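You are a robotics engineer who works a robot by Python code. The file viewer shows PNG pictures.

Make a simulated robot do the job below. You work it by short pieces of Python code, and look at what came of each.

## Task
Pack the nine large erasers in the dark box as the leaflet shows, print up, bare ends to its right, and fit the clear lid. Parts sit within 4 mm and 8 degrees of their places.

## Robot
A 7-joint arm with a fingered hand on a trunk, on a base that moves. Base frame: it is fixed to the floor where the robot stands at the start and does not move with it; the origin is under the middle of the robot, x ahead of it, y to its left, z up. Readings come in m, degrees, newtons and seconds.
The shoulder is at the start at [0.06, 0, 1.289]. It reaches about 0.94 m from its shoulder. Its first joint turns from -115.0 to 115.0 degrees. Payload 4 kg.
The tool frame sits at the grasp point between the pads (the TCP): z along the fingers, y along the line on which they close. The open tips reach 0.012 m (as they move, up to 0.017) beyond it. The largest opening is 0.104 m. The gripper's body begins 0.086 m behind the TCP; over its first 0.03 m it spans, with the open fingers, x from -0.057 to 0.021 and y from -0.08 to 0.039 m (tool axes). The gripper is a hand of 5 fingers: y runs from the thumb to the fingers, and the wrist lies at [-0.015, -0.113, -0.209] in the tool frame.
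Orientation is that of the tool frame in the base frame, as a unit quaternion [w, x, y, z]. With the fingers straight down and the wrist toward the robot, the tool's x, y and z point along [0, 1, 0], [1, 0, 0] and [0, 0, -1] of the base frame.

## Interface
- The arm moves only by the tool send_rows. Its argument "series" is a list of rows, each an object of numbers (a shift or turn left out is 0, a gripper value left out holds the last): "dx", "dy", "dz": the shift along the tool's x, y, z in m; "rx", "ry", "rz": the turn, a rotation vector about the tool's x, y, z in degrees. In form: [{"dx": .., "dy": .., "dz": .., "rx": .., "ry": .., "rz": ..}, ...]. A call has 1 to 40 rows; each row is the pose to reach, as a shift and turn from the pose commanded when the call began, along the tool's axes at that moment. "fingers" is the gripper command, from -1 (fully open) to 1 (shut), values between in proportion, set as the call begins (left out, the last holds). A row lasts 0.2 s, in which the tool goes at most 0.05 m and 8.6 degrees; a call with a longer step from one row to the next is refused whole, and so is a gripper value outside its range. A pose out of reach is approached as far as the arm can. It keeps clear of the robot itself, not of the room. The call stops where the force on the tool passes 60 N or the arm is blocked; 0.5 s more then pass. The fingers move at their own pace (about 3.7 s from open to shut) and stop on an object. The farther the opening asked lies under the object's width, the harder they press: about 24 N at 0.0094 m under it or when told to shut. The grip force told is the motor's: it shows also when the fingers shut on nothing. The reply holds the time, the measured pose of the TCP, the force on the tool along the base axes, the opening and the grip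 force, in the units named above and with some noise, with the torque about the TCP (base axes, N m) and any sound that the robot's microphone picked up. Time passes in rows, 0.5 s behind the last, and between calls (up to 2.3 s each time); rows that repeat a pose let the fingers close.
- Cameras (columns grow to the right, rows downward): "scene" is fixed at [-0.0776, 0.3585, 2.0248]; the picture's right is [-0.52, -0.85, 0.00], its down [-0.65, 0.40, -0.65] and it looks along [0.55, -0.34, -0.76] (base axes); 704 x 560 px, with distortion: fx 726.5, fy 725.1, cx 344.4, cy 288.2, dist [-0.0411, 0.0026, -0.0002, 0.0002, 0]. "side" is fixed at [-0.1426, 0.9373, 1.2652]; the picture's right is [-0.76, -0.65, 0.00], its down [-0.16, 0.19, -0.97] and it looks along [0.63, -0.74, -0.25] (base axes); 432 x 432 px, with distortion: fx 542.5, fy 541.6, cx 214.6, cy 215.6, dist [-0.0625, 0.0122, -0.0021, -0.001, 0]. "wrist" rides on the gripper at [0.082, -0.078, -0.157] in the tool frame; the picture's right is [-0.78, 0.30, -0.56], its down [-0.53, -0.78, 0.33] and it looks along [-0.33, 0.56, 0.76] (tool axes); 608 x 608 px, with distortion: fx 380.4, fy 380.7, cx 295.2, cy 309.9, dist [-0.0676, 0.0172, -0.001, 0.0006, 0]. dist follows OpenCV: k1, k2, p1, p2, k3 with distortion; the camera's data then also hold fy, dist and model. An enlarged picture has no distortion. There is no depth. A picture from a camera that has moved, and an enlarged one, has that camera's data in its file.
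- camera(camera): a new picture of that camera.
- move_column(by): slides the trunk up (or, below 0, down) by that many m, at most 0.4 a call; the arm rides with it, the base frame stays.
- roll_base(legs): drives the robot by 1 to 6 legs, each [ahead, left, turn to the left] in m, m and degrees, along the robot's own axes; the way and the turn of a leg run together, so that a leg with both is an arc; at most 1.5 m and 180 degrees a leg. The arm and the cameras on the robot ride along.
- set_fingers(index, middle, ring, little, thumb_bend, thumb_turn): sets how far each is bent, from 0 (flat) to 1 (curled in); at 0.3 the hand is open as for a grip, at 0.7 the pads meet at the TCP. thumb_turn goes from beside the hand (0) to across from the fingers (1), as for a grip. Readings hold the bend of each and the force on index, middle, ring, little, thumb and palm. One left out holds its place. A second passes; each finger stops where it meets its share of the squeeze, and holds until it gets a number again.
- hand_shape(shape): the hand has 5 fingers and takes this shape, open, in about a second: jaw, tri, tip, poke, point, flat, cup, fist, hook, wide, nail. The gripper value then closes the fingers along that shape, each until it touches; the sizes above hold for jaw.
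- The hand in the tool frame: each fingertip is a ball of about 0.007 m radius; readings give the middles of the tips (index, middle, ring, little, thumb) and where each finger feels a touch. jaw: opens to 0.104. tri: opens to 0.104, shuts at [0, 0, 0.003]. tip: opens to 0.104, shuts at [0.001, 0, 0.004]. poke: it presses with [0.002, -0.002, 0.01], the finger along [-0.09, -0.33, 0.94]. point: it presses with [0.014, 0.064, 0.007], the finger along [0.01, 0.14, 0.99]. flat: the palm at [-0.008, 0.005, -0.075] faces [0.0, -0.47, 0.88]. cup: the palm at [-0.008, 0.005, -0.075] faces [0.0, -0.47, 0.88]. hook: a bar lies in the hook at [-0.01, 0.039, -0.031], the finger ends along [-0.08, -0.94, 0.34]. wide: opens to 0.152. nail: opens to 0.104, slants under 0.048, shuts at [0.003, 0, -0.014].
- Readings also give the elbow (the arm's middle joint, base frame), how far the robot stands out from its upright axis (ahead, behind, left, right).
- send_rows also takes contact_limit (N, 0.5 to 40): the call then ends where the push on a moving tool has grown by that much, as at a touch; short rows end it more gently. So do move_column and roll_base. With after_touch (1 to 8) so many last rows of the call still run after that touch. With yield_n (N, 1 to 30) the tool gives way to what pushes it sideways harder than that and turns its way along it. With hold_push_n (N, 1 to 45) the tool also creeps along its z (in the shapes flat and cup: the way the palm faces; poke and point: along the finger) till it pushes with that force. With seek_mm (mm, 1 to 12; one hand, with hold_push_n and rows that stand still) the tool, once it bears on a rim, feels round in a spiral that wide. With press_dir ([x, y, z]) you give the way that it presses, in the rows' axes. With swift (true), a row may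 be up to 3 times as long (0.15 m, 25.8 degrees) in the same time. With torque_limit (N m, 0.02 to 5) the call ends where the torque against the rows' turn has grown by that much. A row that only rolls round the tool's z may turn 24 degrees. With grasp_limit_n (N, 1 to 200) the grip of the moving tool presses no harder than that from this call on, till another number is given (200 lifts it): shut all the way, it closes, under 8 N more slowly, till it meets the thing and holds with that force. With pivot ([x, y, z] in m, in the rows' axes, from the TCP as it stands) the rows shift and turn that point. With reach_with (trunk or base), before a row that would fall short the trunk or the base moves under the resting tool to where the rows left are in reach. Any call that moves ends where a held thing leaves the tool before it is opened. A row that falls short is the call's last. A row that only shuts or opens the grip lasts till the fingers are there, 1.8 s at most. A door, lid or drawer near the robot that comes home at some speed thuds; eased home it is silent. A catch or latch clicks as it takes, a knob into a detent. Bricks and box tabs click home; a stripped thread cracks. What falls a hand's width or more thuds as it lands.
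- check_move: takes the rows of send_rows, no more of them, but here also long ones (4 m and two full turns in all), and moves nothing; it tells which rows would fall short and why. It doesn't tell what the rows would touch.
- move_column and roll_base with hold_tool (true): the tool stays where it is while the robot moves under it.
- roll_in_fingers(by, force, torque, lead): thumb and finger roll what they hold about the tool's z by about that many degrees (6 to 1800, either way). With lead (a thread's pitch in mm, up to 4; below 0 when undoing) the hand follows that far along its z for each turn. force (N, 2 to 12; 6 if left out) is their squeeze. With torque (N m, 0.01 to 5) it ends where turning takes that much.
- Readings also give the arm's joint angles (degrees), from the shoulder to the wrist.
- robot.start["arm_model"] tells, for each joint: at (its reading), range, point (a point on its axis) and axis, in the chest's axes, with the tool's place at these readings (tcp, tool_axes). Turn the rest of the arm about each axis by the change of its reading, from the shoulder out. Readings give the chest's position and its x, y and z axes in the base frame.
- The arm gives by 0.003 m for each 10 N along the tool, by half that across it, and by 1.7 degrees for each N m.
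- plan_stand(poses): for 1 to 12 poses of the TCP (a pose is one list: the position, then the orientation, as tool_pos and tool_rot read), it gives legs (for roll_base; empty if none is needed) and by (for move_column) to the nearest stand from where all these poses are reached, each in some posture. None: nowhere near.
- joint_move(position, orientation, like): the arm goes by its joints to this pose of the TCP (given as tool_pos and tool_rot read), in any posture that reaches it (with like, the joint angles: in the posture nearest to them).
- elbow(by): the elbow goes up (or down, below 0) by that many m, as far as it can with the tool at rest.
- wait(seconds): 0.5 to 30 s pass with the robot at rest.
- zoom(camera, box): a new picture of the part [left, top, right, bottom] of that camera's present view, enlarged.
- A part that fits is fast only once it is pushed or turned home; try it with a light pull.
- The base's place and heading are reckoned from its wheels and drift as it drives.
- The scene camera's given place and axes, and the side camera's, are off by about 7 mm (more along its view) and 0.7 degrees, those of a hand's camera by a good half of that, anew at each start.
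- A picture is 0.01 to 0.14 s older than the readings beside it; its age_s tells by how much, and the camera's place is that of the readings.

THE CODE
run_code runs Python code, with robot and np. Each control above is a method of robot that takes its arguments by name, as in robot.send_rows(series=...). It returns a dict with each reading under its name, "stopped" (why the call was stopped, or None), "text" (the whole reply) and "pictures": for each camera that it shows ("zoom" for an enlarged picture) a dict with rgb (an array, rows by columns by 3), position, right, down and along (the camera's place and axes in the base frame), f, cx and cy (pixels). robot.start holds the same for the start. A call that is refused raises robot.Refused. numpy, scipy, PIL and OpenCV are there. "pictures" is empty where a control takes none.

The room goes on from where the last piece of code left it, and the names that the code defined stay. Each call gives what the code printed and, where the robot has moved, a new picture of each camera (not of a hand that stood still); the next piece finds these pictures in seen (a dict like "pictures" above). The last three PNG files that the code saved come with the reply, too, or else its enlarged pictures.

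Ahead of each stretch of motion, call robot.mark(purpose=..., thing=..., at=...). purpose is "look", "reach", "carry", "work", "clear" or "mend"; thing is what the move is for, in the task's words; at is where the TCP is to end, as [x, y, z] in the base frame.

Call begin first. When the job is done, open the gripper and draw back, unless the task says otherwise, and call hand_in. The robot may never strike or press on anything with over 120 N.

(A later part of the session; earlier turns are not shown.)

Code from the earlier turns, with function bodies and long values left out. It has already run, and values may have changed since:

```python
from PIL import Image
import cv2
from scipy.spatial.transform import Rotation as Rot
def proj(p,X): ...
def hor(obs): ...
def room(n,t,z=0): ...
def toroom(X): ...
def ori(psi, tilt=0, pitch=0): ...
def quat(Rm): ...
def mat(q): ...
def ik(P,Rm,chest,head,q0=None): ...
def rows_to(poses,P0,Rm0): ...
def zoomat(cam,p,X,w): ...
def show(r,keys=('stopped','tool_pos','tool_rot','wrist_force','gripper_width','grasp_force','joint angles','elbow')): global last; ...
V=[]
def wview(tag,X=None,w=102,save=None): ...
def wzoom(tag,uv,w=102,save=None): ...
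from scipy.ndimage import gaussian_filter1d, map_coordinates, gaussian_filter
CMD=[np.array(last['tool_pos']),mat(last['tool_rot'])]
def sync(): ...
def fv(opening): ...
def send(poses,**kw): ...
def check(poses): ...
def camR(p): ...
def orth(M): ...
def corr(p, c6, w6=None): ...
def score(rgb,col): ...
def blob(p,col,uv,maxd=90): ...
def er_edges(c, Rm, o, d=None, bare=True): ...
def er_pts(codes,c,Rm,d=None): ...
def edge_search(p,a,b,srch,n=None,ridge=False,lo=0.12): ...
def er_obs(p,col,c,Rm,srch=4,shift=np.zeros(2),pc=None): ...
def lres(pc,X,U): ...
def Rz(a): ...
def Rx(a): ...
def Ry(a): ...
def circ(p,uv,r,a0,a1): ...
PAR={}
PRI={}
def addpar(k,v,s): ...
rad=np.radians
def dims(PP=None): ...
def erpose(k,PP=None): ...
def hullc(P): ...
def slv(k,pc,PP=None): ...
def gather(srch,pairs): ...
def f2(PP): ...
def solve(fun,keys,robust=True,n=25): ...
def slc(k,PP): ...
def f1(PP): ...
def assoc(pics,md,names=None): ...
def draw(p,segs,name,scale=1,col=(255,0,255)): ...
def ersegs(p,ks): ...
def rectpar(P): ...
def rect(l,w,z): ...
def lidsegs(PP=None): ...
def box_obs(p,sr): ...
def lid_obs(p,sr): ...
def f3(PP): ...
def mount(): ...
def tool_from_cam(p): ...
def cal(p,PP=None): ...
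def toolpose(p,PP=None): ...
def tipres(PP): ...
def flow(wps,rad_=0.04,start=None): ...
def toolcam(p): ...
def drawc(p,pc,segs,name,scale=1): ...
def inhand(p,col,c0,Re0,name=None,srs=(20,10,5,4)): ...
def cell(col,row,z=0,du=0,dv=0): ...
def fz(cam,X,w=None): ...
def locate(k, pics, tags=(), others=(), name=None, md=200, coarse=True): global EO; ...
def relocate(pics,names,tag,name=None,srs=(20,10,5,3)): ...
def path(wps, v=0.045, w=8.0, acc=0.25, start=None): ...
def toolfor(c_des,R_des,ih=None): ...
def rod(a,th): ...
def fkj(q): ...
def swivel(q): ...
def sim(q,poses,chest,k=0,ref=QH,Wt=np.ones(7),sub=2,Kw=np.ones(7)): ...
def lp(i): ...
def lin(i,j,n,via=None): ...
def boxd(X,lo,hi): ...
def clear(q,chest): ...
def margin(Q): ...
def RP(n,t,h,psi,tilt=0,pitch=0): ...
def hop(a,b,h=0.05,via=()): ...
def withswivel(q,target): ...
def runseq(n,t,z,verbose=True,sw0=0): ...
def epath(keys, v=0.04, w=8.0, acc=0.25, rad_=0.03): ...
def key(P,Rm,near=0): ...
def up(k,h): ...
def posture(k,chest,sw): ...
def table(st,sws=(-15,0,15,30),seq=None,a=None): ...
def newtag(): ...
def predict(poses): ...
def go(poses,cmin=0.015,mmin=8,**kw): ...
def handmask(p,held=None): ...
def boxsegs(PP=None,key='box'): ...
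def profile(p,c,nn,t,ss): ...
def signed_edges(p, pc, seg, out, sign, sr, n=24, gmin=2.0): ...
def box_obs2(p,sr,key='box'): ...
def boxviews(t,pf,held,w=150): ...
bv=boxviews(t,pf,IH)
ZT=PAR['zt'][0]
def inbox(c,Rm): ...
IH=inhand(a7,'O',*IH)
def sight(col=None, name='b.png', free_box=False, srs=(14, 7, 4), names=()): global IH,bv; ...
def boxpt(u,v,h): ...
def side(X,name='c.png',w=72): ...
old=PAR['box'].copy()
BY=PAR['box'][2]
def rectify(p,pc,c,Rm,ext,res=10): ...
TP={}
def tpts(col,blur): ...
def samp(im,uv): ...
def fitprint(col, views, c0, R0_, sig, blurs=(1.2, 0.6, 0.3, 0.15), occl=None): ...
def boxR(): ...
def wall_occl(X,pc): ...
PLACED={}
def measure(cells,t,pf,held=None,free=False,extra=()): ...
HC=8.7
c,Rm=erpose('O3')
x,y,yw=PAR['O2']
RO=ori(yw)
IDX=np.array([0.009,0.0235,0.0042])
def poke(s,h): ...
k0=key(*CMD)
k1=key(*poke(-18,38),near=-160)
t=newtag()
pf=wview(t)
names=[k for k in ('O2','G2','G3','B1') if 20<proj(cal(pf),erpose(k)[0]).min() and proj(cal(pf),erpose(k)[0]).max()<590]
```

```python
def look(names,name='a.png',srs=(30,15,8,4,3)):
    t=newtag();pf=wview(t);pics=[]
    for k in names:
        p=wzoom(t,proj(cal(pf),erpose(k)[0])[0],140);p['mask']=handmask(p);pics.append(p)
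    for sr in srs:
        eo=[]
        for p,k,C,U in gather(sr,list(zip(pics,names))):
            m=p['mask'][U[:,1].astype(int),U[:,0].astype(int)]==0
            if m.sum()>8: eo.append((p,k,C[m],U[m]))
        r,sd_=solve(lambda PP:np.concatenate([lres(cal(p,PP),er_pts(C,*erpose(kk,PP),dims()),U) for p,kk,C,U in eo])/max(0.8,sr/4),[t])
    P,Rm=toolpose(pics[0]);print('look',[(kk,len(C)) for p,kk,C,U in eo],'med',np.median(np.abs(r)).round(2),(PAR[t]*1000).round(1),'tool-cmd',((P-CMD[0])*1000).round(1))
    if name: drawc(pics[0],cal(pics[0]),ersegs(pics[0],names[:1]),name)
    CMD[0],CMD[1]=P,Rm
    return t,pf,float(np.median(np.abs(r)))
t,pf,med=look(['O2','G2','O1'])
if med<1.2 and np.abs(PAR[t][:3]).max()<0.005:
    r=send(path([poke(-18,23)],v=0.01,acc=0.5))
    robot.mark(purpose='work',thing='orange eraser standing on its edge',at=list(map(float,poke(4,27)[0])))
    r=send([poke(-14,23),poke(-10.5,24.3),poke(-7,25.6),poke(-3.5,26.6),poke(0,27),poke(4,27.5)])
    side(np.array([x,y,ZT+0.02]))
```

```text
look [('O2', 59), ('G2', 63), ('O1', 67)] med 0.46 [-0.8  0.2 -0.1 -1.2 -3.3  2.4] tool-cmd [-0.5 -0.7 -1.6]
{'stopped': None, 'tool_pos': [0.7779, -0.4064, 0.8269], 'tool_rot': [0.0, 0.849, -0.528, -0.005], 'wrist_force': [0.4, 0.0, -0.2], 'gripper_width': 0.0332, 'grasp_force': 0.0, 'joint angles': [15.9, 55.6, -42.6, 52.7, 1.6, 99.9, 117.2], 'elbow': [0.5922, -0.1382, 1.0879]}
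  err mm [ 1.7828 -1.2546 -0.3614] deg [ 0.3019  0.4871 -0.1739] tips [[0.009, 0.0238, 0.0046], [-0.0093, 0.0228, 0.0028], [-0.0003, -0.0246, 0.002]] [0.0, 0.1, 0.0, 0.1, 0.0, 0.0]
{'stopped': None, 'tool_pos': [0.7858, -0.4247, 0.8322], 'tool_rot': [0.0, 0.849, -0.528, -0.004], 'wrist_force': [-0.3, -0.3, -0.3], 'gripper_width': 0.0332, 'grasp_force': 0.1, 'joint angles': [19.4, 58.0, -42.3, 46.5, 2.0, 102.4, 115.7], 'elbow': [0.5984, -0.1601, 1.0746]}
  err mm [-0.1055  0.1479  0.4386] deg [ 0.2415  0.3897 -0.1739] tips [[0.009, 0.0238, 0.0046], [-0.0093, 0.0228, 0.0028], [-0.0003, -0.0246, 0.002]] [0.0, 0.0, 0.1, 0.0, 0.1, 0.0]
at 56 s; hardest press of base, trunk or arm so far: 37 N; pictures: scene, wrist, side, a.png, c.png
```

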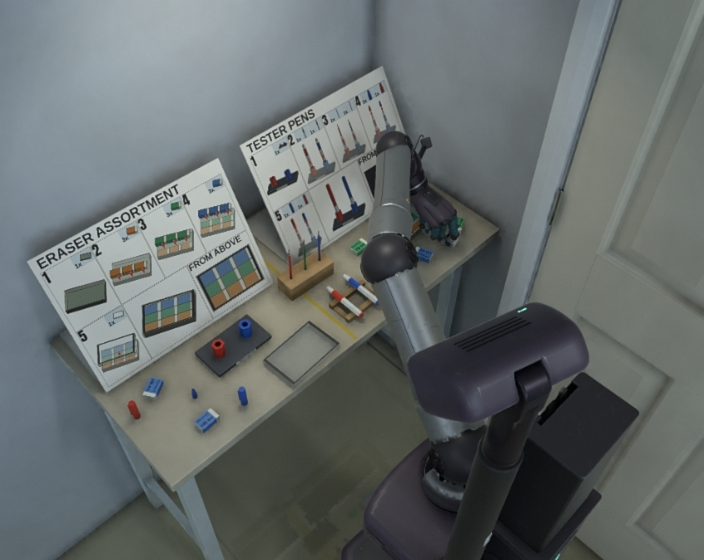

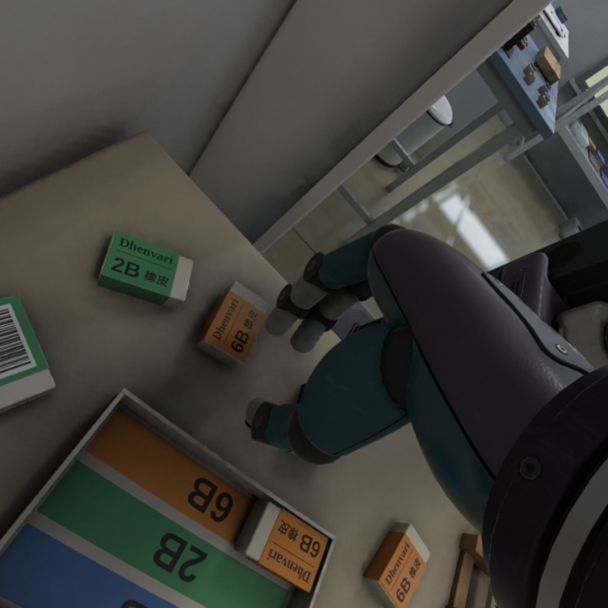

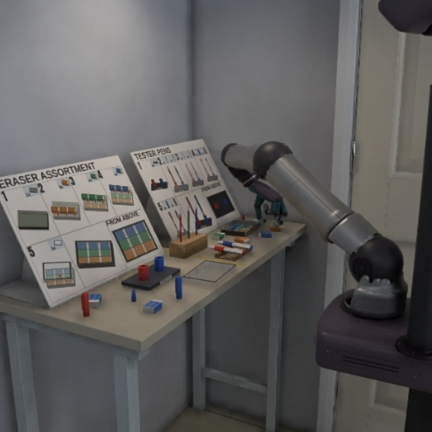

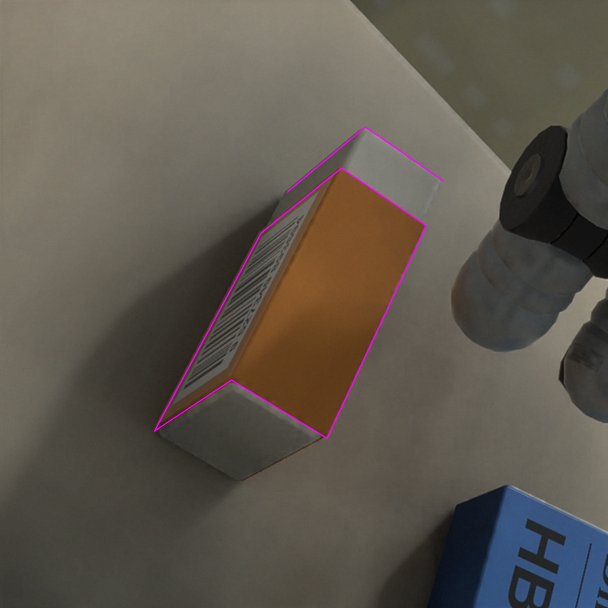

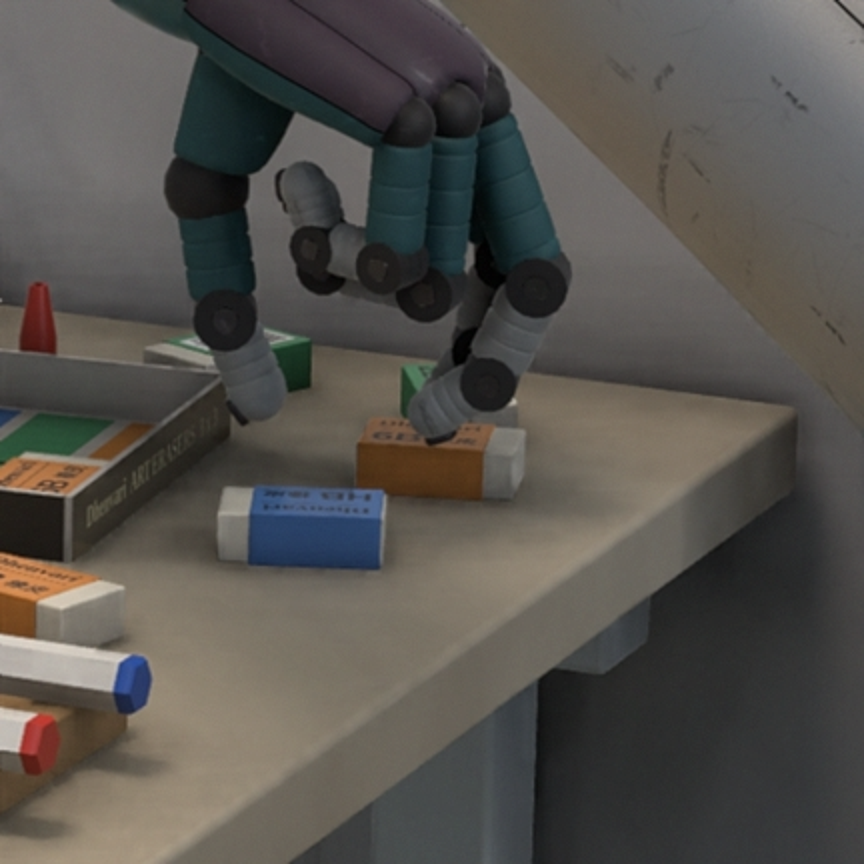

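```python
t,pf,med=look(['G2','O1'],name=None)
c=np.array([x,y,0])+RO@[0.020,0,0];addpar('O4',[c[0],c[1],yw],[.02,.02,10])
p=wzoom(t,proj(cal(pf),erpose('O4')[0])[0],140);locate('O4',[p],name='a.png');print(PAR['O4'][:2]-c[:2])
def grasp_pose(k,mode,h=0.0126):
    x,y,a=PAR[k]
    return (np.array([x,y,ZT+h]),ori(a+90,0,2.0) if mode=='w' else ori(a,0,1.4))
G,RG=grasp_pose('O4','l')
robot.mark(purpose='reach',thing='orange eraser',at=list(map(float,G)))
r=go(path([(G+[0,0,0.017],RG)],v=0.012,acc=0.34),fingers=fv(0.056),mmin=5)
t,pf,med=look(['O4','G2'],name='b.png')
```

```text
look [('G2', 64), ('O1', 66)] med 0.35 [-0.1 -0.2  0.1 -0.1 -2.4  1.7] tool-cmd [ 0.6 -0.3  0.6]
O4 [   0.7791   -0.4571 -153.2261] n [('wrist', 'O4', 51)] med 0.54 []
[ 0.0004 -0.0008]
model: rows 5 clear (0.039, 'wall-cam') margin (13, 6) swivel 36 -> 37 min 36 [ 23.  60. -43.  44.   1. 102. 113.]
check: every row is in reach
{'stopped': None, 'tool_pos': [0.7773, -0.4564, 0.8305], 'tool_rot': [0.01, 0.852, -0.523, -0.006], 'wrist_force': [-0.1, 0.3, -0.9], 'gripper_width': 0.0547, 'grasp_force': 0.0, 'joint angles': [22.5, 59.6, -42.7, 44.5, 1.1, 101.4, 113.2], 'elbow': [0.6018, -0.1762, 1.0641]}
  err mm [-1.8163  0.7162  0.8386] deg [ 0.0166 -0.0627  0.139 ] tips [[0.0092, 0.0346, 0.004], [-0.0092, 0.0352, 0.0039], [-0.0006, -0.0365, 0.0034]] [0.1, 0.1, 0.0, 0.0, 0.1, 0.0]
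look [('O4', 56), ('G2', 63)] med 0.55 [ 0.2  0.2 -0.8 -0.6  0.3  1.1] tool-cmd [ 0.1  0.6 -0.5]
at 58 s; hardest press of base, trunk or arm so far: 37 N; pictures: scene, wrist, side, a.png, b.png
```

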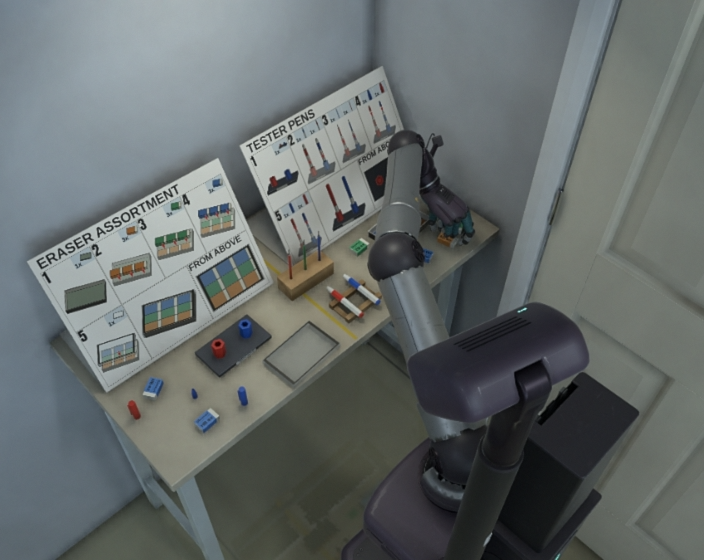

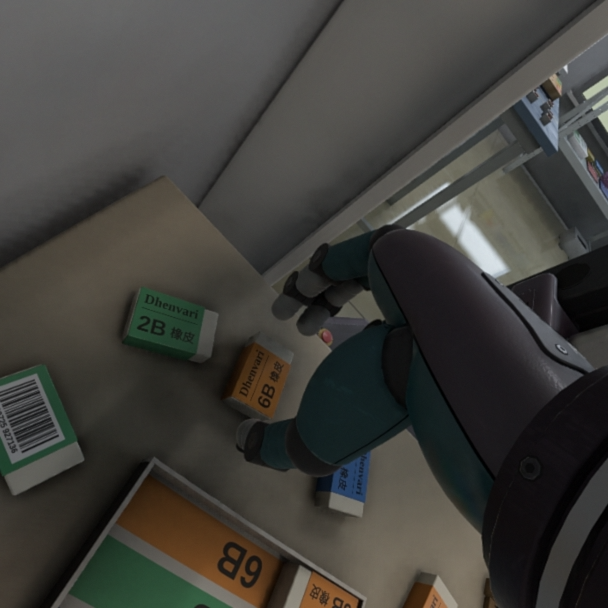

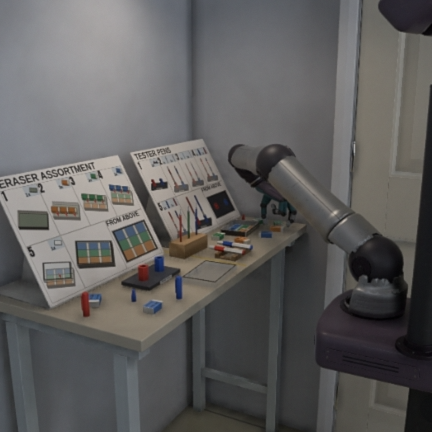

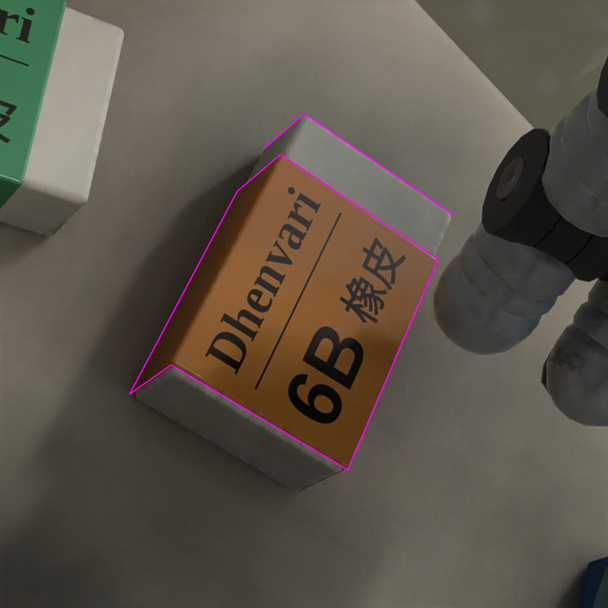

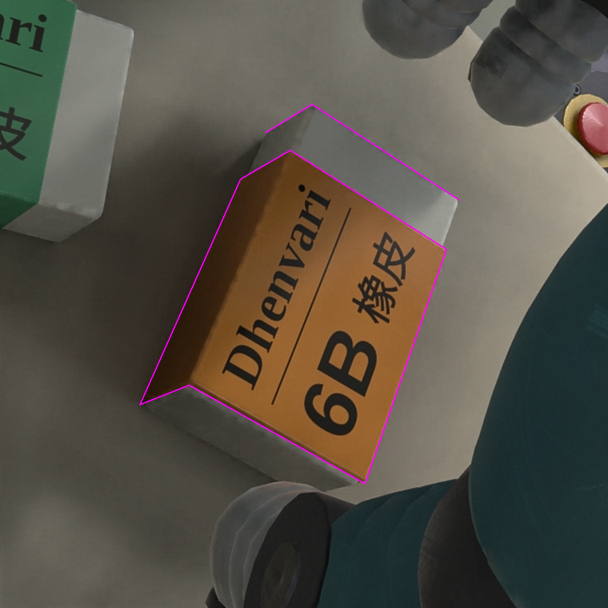

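```python
def pick(k,G,RG,thing,dest,force=5,lift=0.016):
    global IH
    r=send(path([(G,RG)],v=0.009,acc=0.5))
    r=send([(G,RG)],fingers=1,grasp_limit_n=force);print('touch',r.get('touch'))
    c,Re=erpose(k);t=newtag();a=wzoom(t,(278,378),140);IH=inhand(a,k[0],RG.T@(c-G),RG.T@Re)
    robot.mark(purpose='carry',thing=thing,at=list(map(float,dest)))
    r=send(path([(G+[0,0,lift],RG)],v=0.008,acc=0.5));print('touch',r.get('touch'))
    t=newtag();a=wzoom(t,(278,378),140);IH=inhand(a,k[0],*IH,'a.png')
    return r
r=pick('O4',G,RG,'orange eraser',cell(1,-1,0.027));side(G);
```

```text
{'stopped': None, 'tool_pos': [0.7788, -0.4588, 0.8133], 'tool_rot': [0.014, 0.85, -0.526, -0.005], 'wrist_force': [0.9, 0.4, 0.2], 'gripper_width': 0.0547, 'grasp_force': 0.0, 'joint angles': [22.3, 60.6, -42.7, 45.5, 1.3, 99.9, 114.3], 'elbow': [0.6027, -0.176, 1.0589]}
  err mm [-0.3163 -1.6838  0.6386] deg [-0.4385  0.0779 -0.2699] tips [[0.0092, 0.0346, 0.004], [-0.0092, 0.0352, 0.0039], [-0.0006, -0.0365, 0.0034]] [0.0, 0.0, 0.0, 0.0, 0.0, 0.0]
{'stopped': None, 'tool_pos': [0.7789, -0.4584, 0.8133], 'tool_rot': [0.013, 0.85, -0.526, -0.006], 'wrist_force': [-1.0, 0.3, 0.3], 'gripper_width': 0.0363, 'grasp_force': 5.1, 'joint angles': [22.3, 60.6, -42.6, 45.5, 1.4, 99.9, 114.2], 'elbow': [0.6027, -0.176, 1.0589]}
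  err mm [-0.2163 -1.2838  0.6386] deg [-0.2809  0.1155 -0.2718] tips [[0.0096, 0.0237, 0.0037], [-0.0087, 0.0246, 0.0043], [-0.0006, -0.0279, 0.0023]] [3.0, 2.1, 0.1, 0.0, 5.1, 0.1]
touch [[0.0091, 0.0189, 0.004], [-0.0089, 0.0204, 0.004], None, None, [0.0001, -0.0235, 0.0037]]
in hand mm [-0.82 -1.62  7.12] rot [ 0.82  1.25 -0.92] n 61 med 0.69 sd [0.13 0.17 0.3 ] [0.24 0.39 0.13]
{'stopped': None, 'tool_pos': [0.7771, -0.4584, 0.8302], 'tool_rot': [0.013, 0.85, -0.526, -0.006], 'wrist_force': [-0.1, -0.6, -0.1], 'gripper_width': 0.0362, 'grasp_force': 4.8, 'joint angles': [22.5, 59.7, -42.9, 44.7, 1.0, 101.3, 113.4], 'elbow': [0.6004, -0.1745, 1.0636]}
  err mm [-2.0163 -1.2838  1.5386] deg [-0.2809  0.1155 -0.2718] tips [[0.0096, 0.0237, 0.0037], [-0.0087, 0.0246, 0.0043], [-0.0006, -0.0279, 0.0023]] [3.1, 2.1, 0.0, 0.0, 5.1, 0.0]
touch [[0.0093, 0.0185, 0.0042], [-0.009, 0.0192, 0.0039], None, None, [-0.0001, -0.0222, 0.0026]]
in hand mm [-0.78 -1.76  7.08] rot [-0.2  -0.34 -0.01] n 61 med 0.66 sd [0.13 0.18 0.31] [0.26 0.39 0.12]
at 62 s; hardest press of base, trunk or arm so far: 37 N; pictures: scene, wrist, side, a.png, c.png
```

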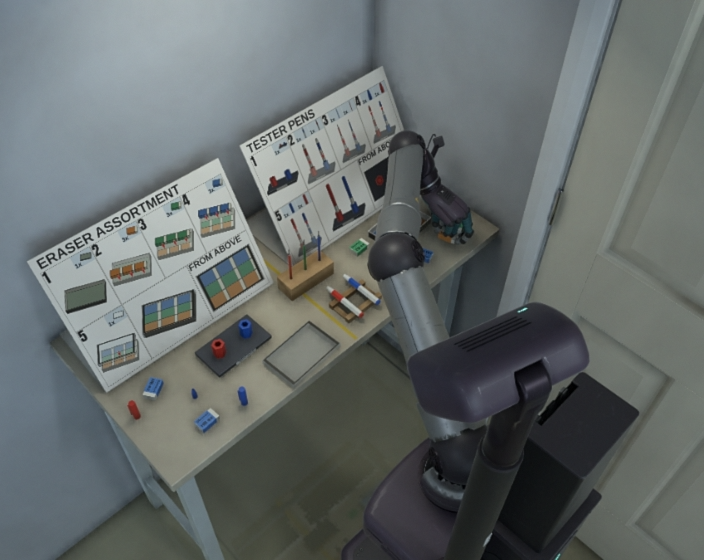

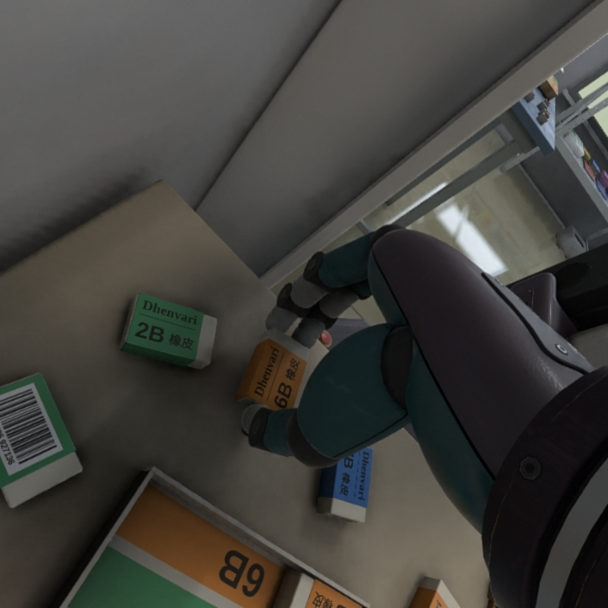

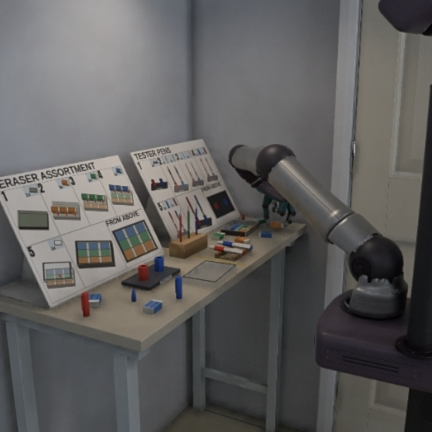

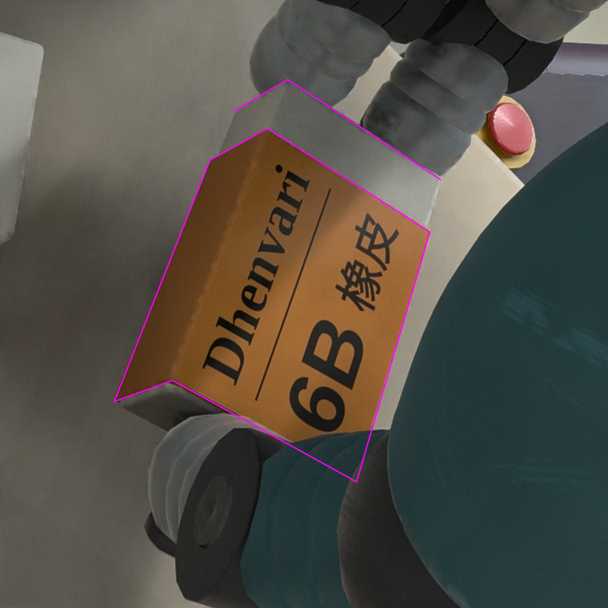

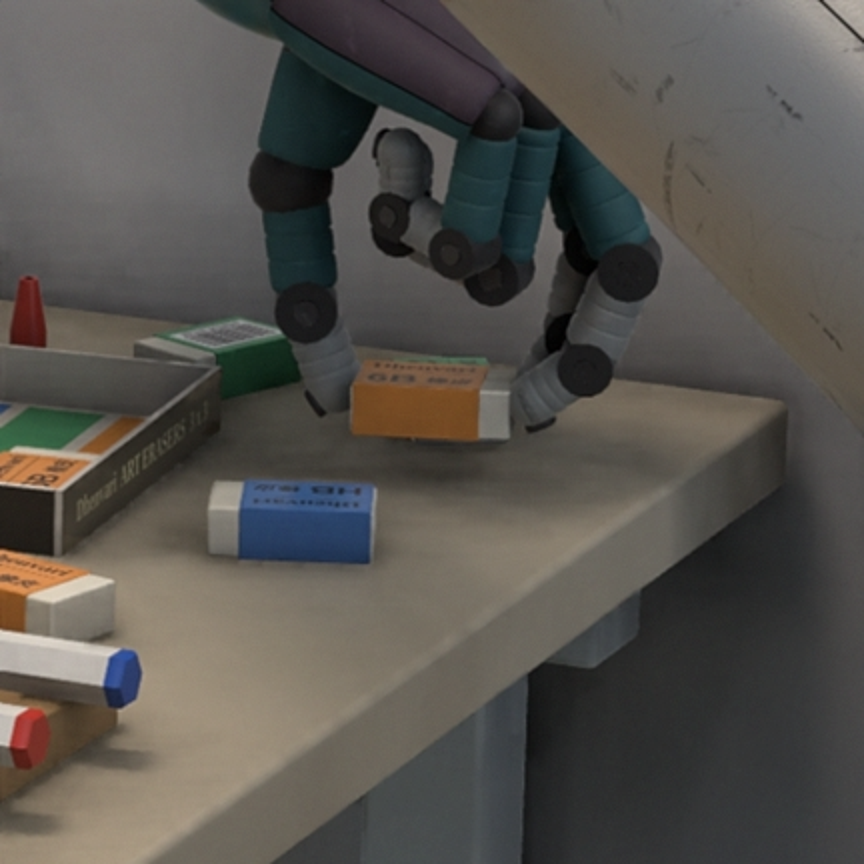

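```python
def inhand2(p,col,c0,Re0):
    p['mask']=handmask(p)
    o=fitprint(col,[(p,toolcam(p))],c0,Re0,[.003]*3+[rad(5)]*3)
    print('  by print mm',(o[0]*1000).round(2),'rot',Rot.from_matrix(o[1]@Re0.T).as_rotvec(degrees=True).round(2),'rms',round(o[2],2));return o[0],o[1]
def both(p,col,ih,name=None):
    e=inhand(p,col,*ih,name,srs=(14,7,4));f=inhand2(p,col,*e)
    return (e[0]+f[0])/2,orth(e[1]+f[1])
def sight(col=None,name='b.png',free_box=False,srs=(14,7,4),names=(),keep=False):
    global IH,bv
    t=newtag();pf=wview(t)
    if col and not keep: IH=both(wzoom(t,(278,378),135),col,IH,'a.png')
    if col and keep: inhand2(wzoom(t,(278,378),135),col,*IH)
    bv=boxviews(t,pf,IH if col else None)
    pics=[wzoom(t,proj(cal(pf),erpose(k)[0])[0],140) for k in names]
    for sr in srs:
        B2=[(p,*box_obs2(p,sr)) for p in bv];eo=gather(sr,list(zip(pics,names)))
        def f(PP):
            sg=boxsegs(PP);return np.concatenate([lres(cal(p,PP),sg[I],U) for p,I,U in B2 if len(I)]+[lres(cal(p,PP),er_pts(C,*erpose(k,PP),dims(PP)),U) for p,k,C,U in eo])/max(1,sr/4)
        r,sd_=solve(f,[t]+(['box'] if free_box else []))
    P,Rm=toolpose(bv[0]);print('box fit',[len(b[1]) for b in B2],'med',np.median(np.abs(r)).round(2),'q75',np.quantile(np.abs(r),.75).round(2),(PAR[t]*1000).round(1),'tool-cmd',((P-CMD[0])*1000).round(1))
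    if name: drawc(bv[0],cal(bv[0]),boxsegs()[4:],name)
    if col: print('held eraser in box',*[x.round(2) for x in inbox(P+Rm@IH[0],Rm@IH[1])])
    CMD[0],CMD[1]=P,Rm
    return t,pf
IH=both(V[-1],'O',IH)
k0=key(*CMD,near=-160);k1=key(*toolfor(boxpt(42.5,-26.5,29),boxR()),near=-85)
r=go(epath([k0,up(k0,0.042),up(k1,0.042),k1],v=0.02,w=7,acc=0.2,rad_=0.01))
t,pf=sight('O',srs=(20,14,7,4));side(cell(1,-1,0.02));
```

```text
in hand mm [-0.8  -1.73  7.12] rot [ 0.16  0.06 -0.01] n 60 med 0.63 sd [0.14 0.18 0.31] [0.26 0.38 0.12]
  by print mm [-0.72 -1.91  6.59] rot [-0.83 -1.63  0.29] rms 0.99
model: rows 17 clear (0.039, 'wall-cam') margin (13, 6) swivel 37 -> 20 min 20 [ 16.  41. -30.  72. -14.  45.  58.]
check: every row is in reach
{'stopped': None, 'tool_pos': [0.8574, -0.4363, 0.8355], 'tool_rot': [0.018, 0.989, 0.146, -0.001], 'wrist_force': [0.0, 0.0, -1.0], 'gripper_width': 0.0362, 'grasp_force': 4.8, 'joint angles': [16.1, 41.2, -30.9, 72.5, -13.4, 45.1, 57.7], 'elbow': [0.5325, -0.1377, 1.1506]}
  err mm [-1.8207 -2.0387 -0.4673] deg [-0.3308  0.2051 -0.3854] tips [[0.0096, 0.0237, 0.0037], [-0.0083, 0.0248, 0.0047], [-0.0006, -0.0279, 0.0023]] [3.0, 2.1, 0.0, 0.0, 5.1, 0.1]
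in hand mm [-0.76 -1.73  7.11] rot [ 0.49  0.56 -0.18] n 62 med 0.75 sd [0.13 0.17 0.29] [0.24 0.38 0.12]
  by print mm [-0.79 -1.79  6.8 ] rot [-1.04 -1.24  0.24] rms 0.54
box fit [47, 40, 28, 38, 27] med 0.15 q75 0.29 [ 0.1 -0.4  0.7  0.6 -1.3  0.6] tool-cmd [-0.6 -1.9  0.6]
held eraser in box [ 44.21 -27.7   29.46] [-0.28 -0.28 -0.24]
at 66 s; hardest press of base, trunk or arm so far: 37 N; pictures: scene, wrist, side, a.png, b.png, c.png
```

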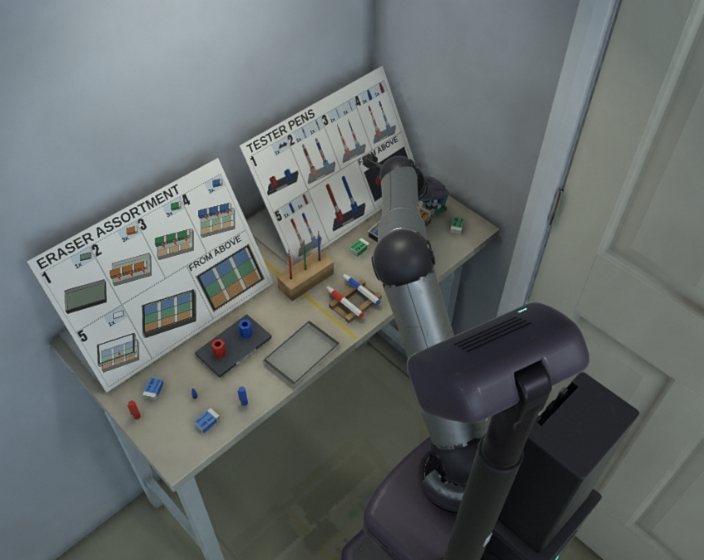

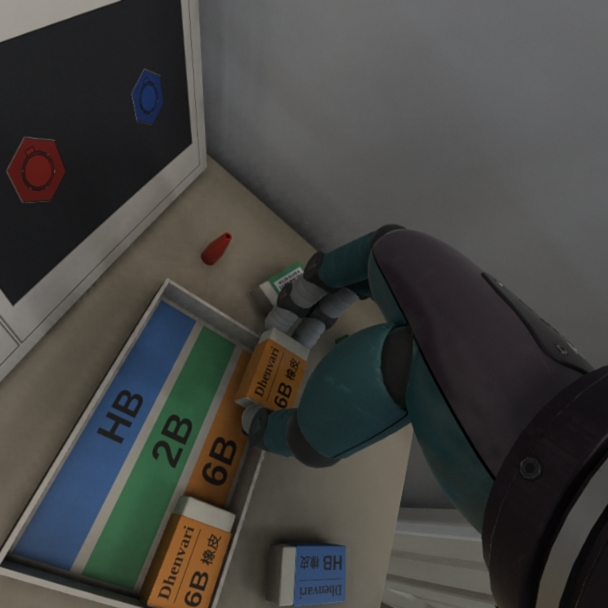

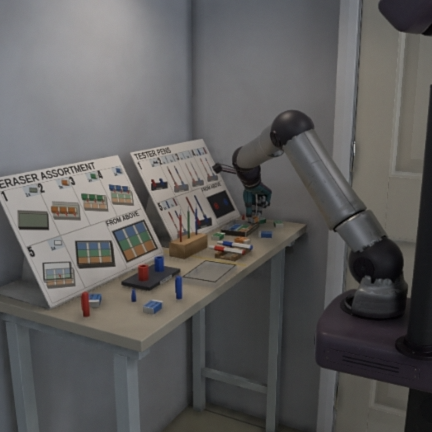

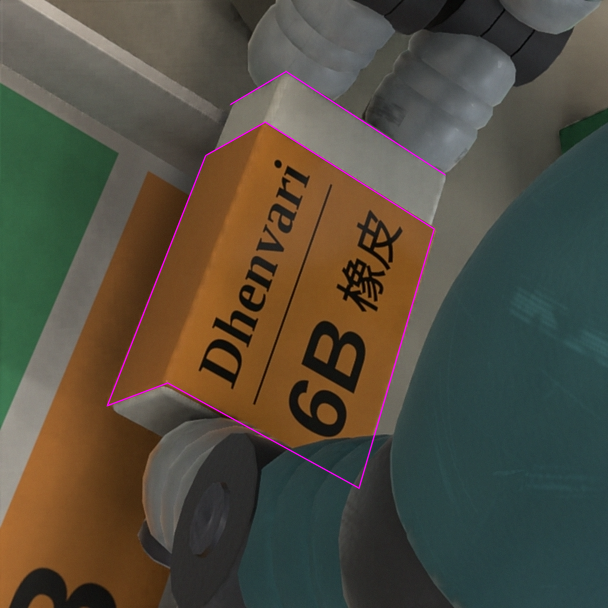

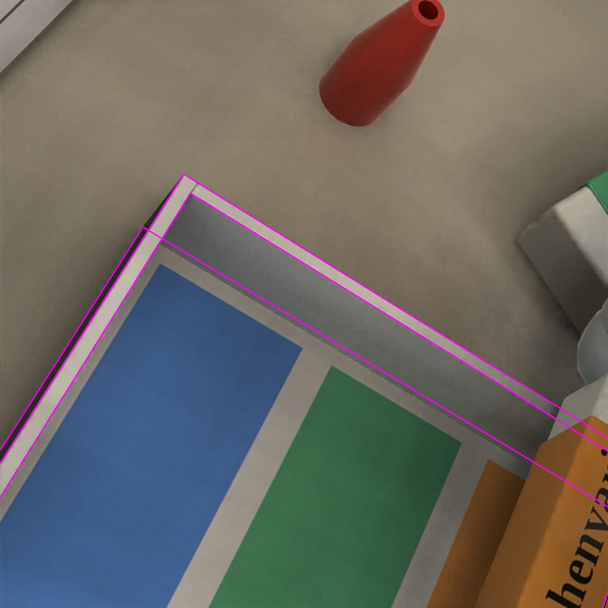

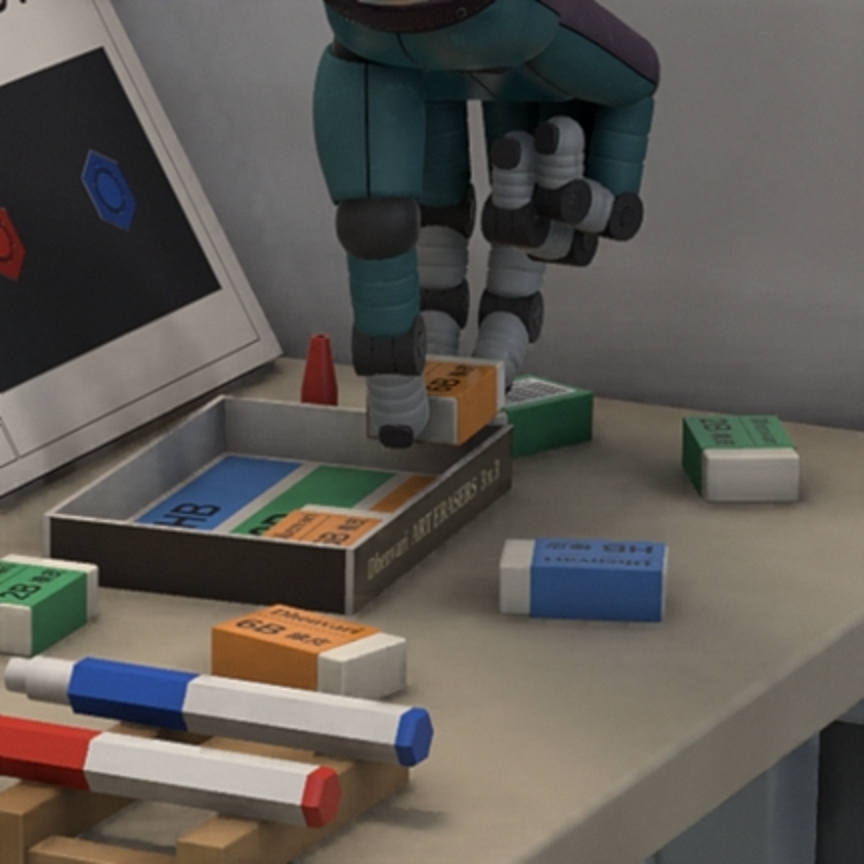

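```python
def heldbox(): return inbox(CMD[0]+CMD[1]@IH[0],CMD[1]@IH[1])
def seat(col,u,v,ulim,vlim,h1=25.3,h2=21.8,yaw=0):
    for i in range(3):
        r=send(path([toolfor(boxpt(u,v,h1),boxR()@Rz(yaw))],v=0.006,acc=0.5));sight(col,name=None,keep=True,srs=(10,5,4));x,rv=heldbox()
        if ulim[0]<=x[0]<=ulim[1] and vlim[0]<=x[1]<=vlim[1]: break
    else: return False
    r=send(path([toolfor(boxpt(u+(x[0]-u)*0.2,v+(x[1]-v)*0.2,h2),boxR()@Rz(yaw))],v=0.004,acc=0.5));sight(col,name=None,keep=True,srs=(10,5,4));x,rv=heldbox()
    return ulim[0]-0.3<=x[0]<=ulim[1]+0.3 and vlim[0]-0.3<=x[1]<=vlim[1]+0.3
def release(thing,opening,cells):
    robot.mark(purpose='clear',thing=thing,at=list(map(float,CMD[0]+[0,0,0.025])))
    r=send([tuple(CMD)],fingers=fv(opening))
    t,pf=sight(None,name=None);measure(cells,t,pf,free=True)
    a=wzoom(t,(270,380),200);Image.fromarray(np.clip(a['rgb']*1.6,0,255).astype(np.uint8)).save('a.png')
    return t,pf
HC=9.1
if seat('O',43.1,-27.1,(41.8,43.7),(-27.7,-25.8)):
    t,pf=release('orange eraser',0.048,[(1,-1),(-1,-1)])
```

```text
{'stopped': None, 'tool_pos': [0.8583, -0.435, 0.8326], 'tool_rot': [0.015, 0.989, 0.146, 0.001], 'wrist_force': [0.6, -0.1, -1.0], 'gripper_width': 0.0362, 'grasp_force': 5.0, 'joint angles': [16.3, 41.3, -30.7, 72.8, -13.2, 44.8, 57.8], 'elbow': [0.5338, -0.1379, 1.1523]}
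  err mm [-0.5249 -0.0442  0.2331] deg [-0.0066  0.0747 -0.321 ] tips [[0.0096, 0.0237, 0.0037], [-0.0083, 0.0248, 0.0047], [-0.0006, -0.0279, 0.0023]] [3.1, 2.1, 0.0, 0.0, 5.0, 0.0]
  by print mm [-0.78 -1.79  6.79] rot [-0.51 -0.61  0.12] rms 0.53
box fit [45, 42, 28, 38, 27] med 0.16 q75 0.3 [-0.1 -0.6  1.3 -0.1 -1.4 -0.1] tool-cmd [-0.1 -0.2  1.3]
held eraser in box [ 43.23 -27.25  26.64] [-0.01  0.04 -0.29]
{'stopped': None, 'tool_pos': [0.858, -0.4347, 0.8292], 'tool_rot': [0.015, 0.988, 0.151, 0.001], 'wrist_force': [-0.4, 0.1, -0.8], 'gripper_width': 0.0362, 'grasp_force': 5.4, 'joint angles': [16.3, 41.5, -30.5, 73.2, -13.1, 44.0, 57.6], 'elbow': [0.5335, -0.1375, 1.1506]}
  err mm [-0.8036  0.2905  0.3331] deg [-0.0093  0.0831  0.2627] tips [[0.0096, 0.0237, 0.0037], [-0.0083, 0.0248, 0.0047], [-0.0006, -0.0279, 0.0023]] [3.0, 2.0, 0.1, 0.0, 5.1, 0.0]
  by print mm [-0.78 -1.8   6.79] rot [-0.51 -0.6   0.12] rms 0.53
box fit [47, 41, 26, 35, 27] med 0.16 q75 0.28 [ 0.9 -0.2  0.5  0.7 -1.2 -0.4] tool-cmd [ 0.4  0.6 -0.1]
held eraser in box [ 42.72 -26.56  21.66] [-0.03  0.1   0.21]
{'stopped': None, 'tool_pos': [0.858, -0.4344, 0.8293], 'tool_rot': [0.015, 0.988, 0.151, 0.001], 'wrist_force': [0.0, -0.7, -0.8], 'gripper_width': 0.0467, 'grasp_force': 0.0, 'joint angles': [16.3, 41.5, -30.5, 73.2, -13.1, 44.0, 57.7], 'elbow': [0.5335, -0.1375, 1.1506]}
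  err mm [-1.2352  0.0293  0.5712] deg [-0.0924  0.0267  0.0511] tips [[0.0082, 0.031, 0.0036], [-0.0078, 0.0318, 0.004], [-0.0004, -0.0323, 0.0028]] [0.0, 0.1, 0.0, 0.0, 0.0, 0.0]
box fit [53, 45, 41, 30, 29] med 0.2 q75 0.34 [ 1.  -0.2  0.5  1.2 -1.8 -0. ] tool-cmd [0.1 0.3 0.1]
(1, -1) [ 42.47 -25.05   9.35] [-0.03  0.1   0.45] rms 0.43
(-1, -1) [-43.1  -26.76   9.39] [0.06 0.02 0.35] rms 0.43
at 69 s; hardest press of base, trunk or arm so far: 37 N; pictures: scene, wrist, side, a.png
```

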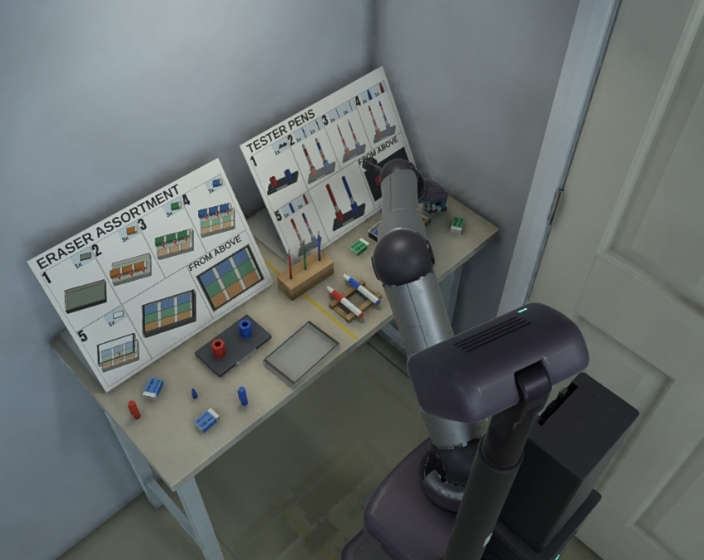

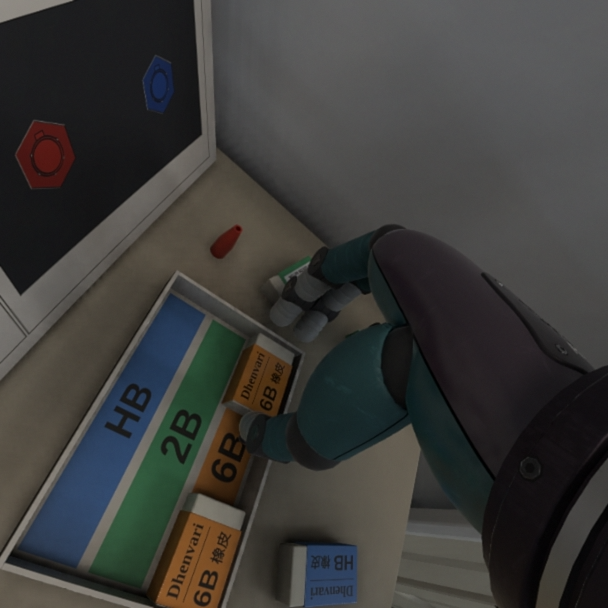

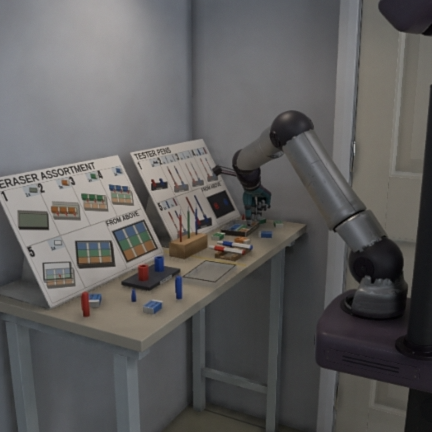

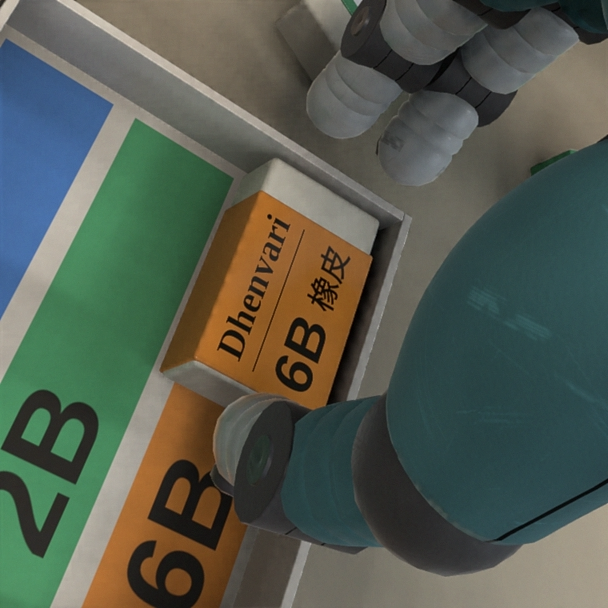

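```python
HC=9.3
def reach(k,mode,thing,near0,near1,h=0.05,refs=(),via=(),**kw):
    G,RG=grasp_pose(k,mode)
    robot.mark(purpose='reach',thing=thing,at=list(map(float,G)))
    k0=key(*CMD,near=near0);k1=key(G+[0,0,0.018],RG,near=near1)
    r=go(epath([k0,up(k0,h)]+list(via)+[up(k1,h),k1],w=8.5,acc=0.25,rad_=0.02),fingers=fv(0.040 if mode=='w' else 0.055),**kw)
    t,pf,med=look([k]+list(refs),name='b.png')
    return G,RG,med
G,RG,med=reach('O1','w','orange eraser',-85,-100,h=0.045,refs=['G1'])
```

```text
model: rows 8 clear (0.04, 'refill-cam') margin (50, 2) swivel 20 -> 22 min 20 [-13.  33. -42.  91. -20.  59.  92.]
check: every row is in reach
{'stopped': None, 'tool_pos': [0.7802, -0.2802, 0.8304], 'tool_rot': [0.02, 1.0, -0.012, 0.001], 'wrist_force': [0.2, -0.3, 0.1], 'gripper_width': 0.0403, 'grasp_force': 0.1, 'joint angles': [-12.5, 32.1, -41.0, 91.8, -21.8, 58.3, 92.6], 'elbow': [0.4713, -0.0465, 1.1851]}
  err mm [-0.895  -0.5353 -0.2614] deg [-0.2936 -0.1341  0.3599] tips [[0.0078, 0.0271, 0.0041], [-0.0083, 0.0266, 0.0041], [-0.0001, -0.0291, 0.0032]] [0.1, 0.0, 0.0, 0.1, 0.0, 0.1]
look [('O1', 43), ('G1', 50)] med 0.41 [-0.7 -0.5  0.8  0.6  1.  -3.2] tool-cmd [-1.4 -1.1  0.3]
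at 72 s; hardest press of base, trunk or arm so far: 37 N; pictures: scene, wrist, side, b.png
```

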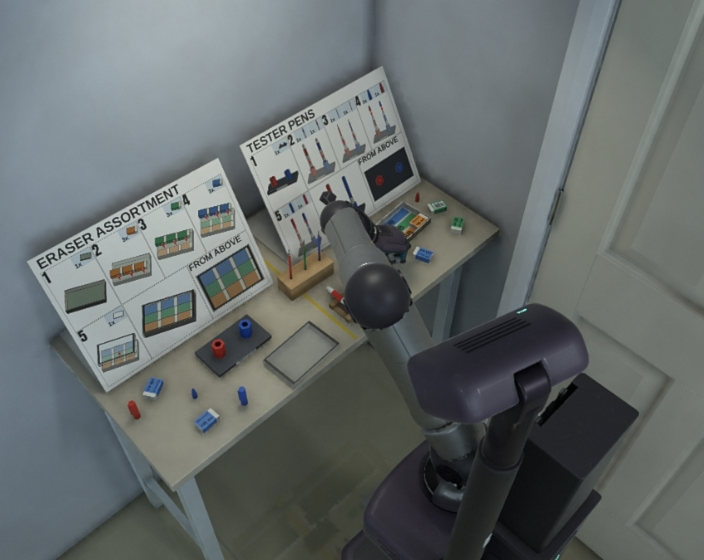

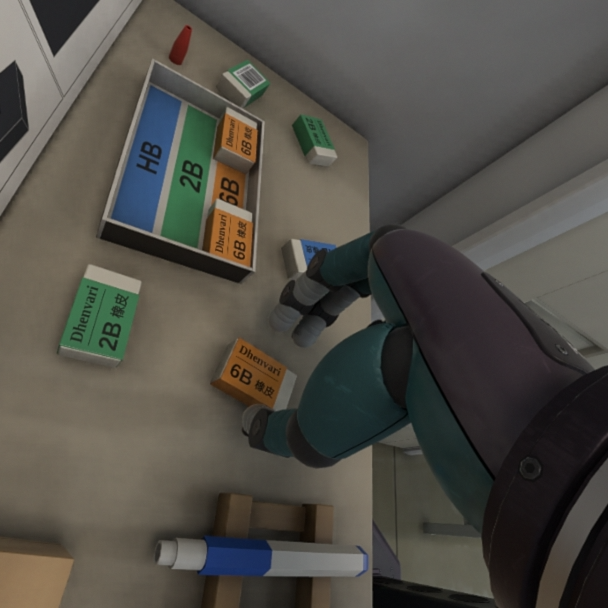

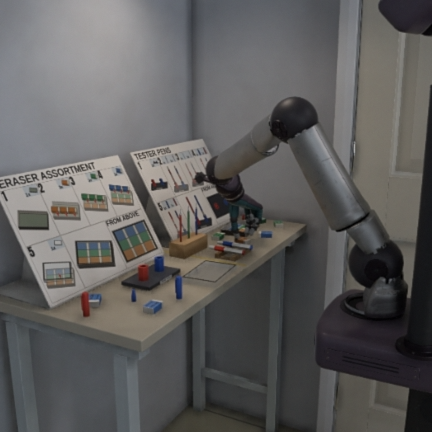

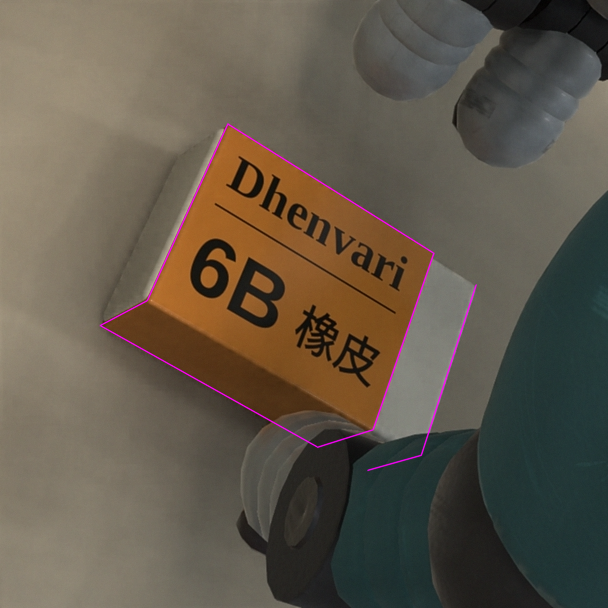

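```python
def grasp_pose(k,mode,h=0.0122):
    x,y,a=PAR[k]
    return (np.array([x,y,ZT+h]),ori(a+90,0,2.0) if mode=='w' else ori(a,0,1.6))
G,RG=grasp_pose('O1','w')
r=pick('O1',G,RG,'orange eraser',cell(0,-1,0.027))
def carrypath(u,v,near0,near1,h=0.044,via=(),hh=29,**kw):
    k0=key(*CMD,near=near0);k1=key(*toolfor(boxpt(u,v,hh),boxR()),near=near1)
    return epath([k0,up(k0,h)]+list(via)+[up(k1,h),k1],**{**dict(v=0.025,w=7.5,acc=0.2,rad_=0.012),**kw})
ps=carrypath(-0.3,-26.8,-100,5);predict(ps)
```

```text
{'stopped': None, 'tool_pos': [0.7815, -0.2788, 0.8125], 'tool_rot': [0.013, 1.0, -0.016, 0.001], 'wrist_force': [-0.6, 0.9, 6.2], 'gripper_width': 0.0398, 'grasp_force': 0.1, 'joint angles': [-11.7, 33.8, -40.2, 92.2, -20.4, 56.8, 93.3], 'elbow': [0.4778, -0.0466, 1.1789]}
  err mm [0.405  0.8647 0.2386] deg [ 0.5081 -0.1542 -0.0984] tips [[0.0078, 0.0271, 0.0041], [-0.0083, 0.0266, 0.0041], [-0.0003, -0.0276, 0.0038]] [0.0, 0.1, 0.0, 0.0, 5.7, 0.0]
{'stopped': None, 'tool_pos': [0.7819, -0.2776, 0.8116], 'tool_rot': [0.011, 1.0, -0.016, 0.001], 'wrist_force': [0.3, 1.9, 6.9], 'gripper_width': 0.0188, 'grasp_force': 4.8, 'joint angles': [-11.6, 33.8, -40.1, 92.1, -20.2, 56.8, 93.2], 'elbow': [0.4778, -0.0466, 1.1789]}
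  err mm [ 0.805   2.0647 -0.6614] deg [ 0.7371 -0.1577 -0.0985] tips [[0.0087, 0.0136, 0.0038], [-0.008, 0.0138, 0.0041], [-0.0005, -0.0227, 0.0027]] [3.4, 2.6, 0.0, 0.1, 12.5, 0.1]
touch [[0.009, 0.0088, 0.0036], [-0.0092, 0.0091, 0.0037], None, None, [0.0008, -0.0226, 0.0085]]
in hand mm [0.86 0.93 3.14] rot [-6.22  1.85 -3.29] n 30 med 0.78 sd [0.82 0.65 1.49] [0.68 1.11 0.29]
{'stopped': None, 'tool_pos': [0.7814, -0.2789, 0.8261], 'tool_rot': [0.015, 1.0, -0.016, 0.0], 'wrist_force': [0.4, -0.8, -0.1], 'gripper_width': 0.0187, 'grasp_force': 5.5, 'joint angles': [-12.0, 32.8, -40.6, 91.3, -20.7, 58.6, 92.5], 'elbow': [0.4731, -0.047, 1.183]}
  err mm [ 0.305   0.7647 -2.1614] deg [ 0.2807 -0.0362 -0.1003] tips [[0.0087, 0.0136, 0.0038], [-0.008, 0.0138, 0.0041], [-0.0008, -0.0214, 0.0024]] [3.5, 3.0, 0.0, 0.1, 6.6, 0.1]
touch [[0.0089, 0.0091, 0.004], [-0.0096, 0.0093, 0.0034], None, None, [-0.0016, -0.0176, 0.003]]
in hand mm [2.19 0.12 0.68] rot [-1.01  1.83 -0.83] n 29 med 0.71 sd [0.87 0.7  1.61] [0.68 1.11 0.29]
model: rows 19 clear (0.042, 'refill-cam') margin (41, 2) swivel 22 -> -12 min -12 [ 58.  38.  19.  73.  11.  46. -53.]
at 76 s; hardest press of base, trunk or arm so far: 37 N; pictures: scene, wrist, side, a.png
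```

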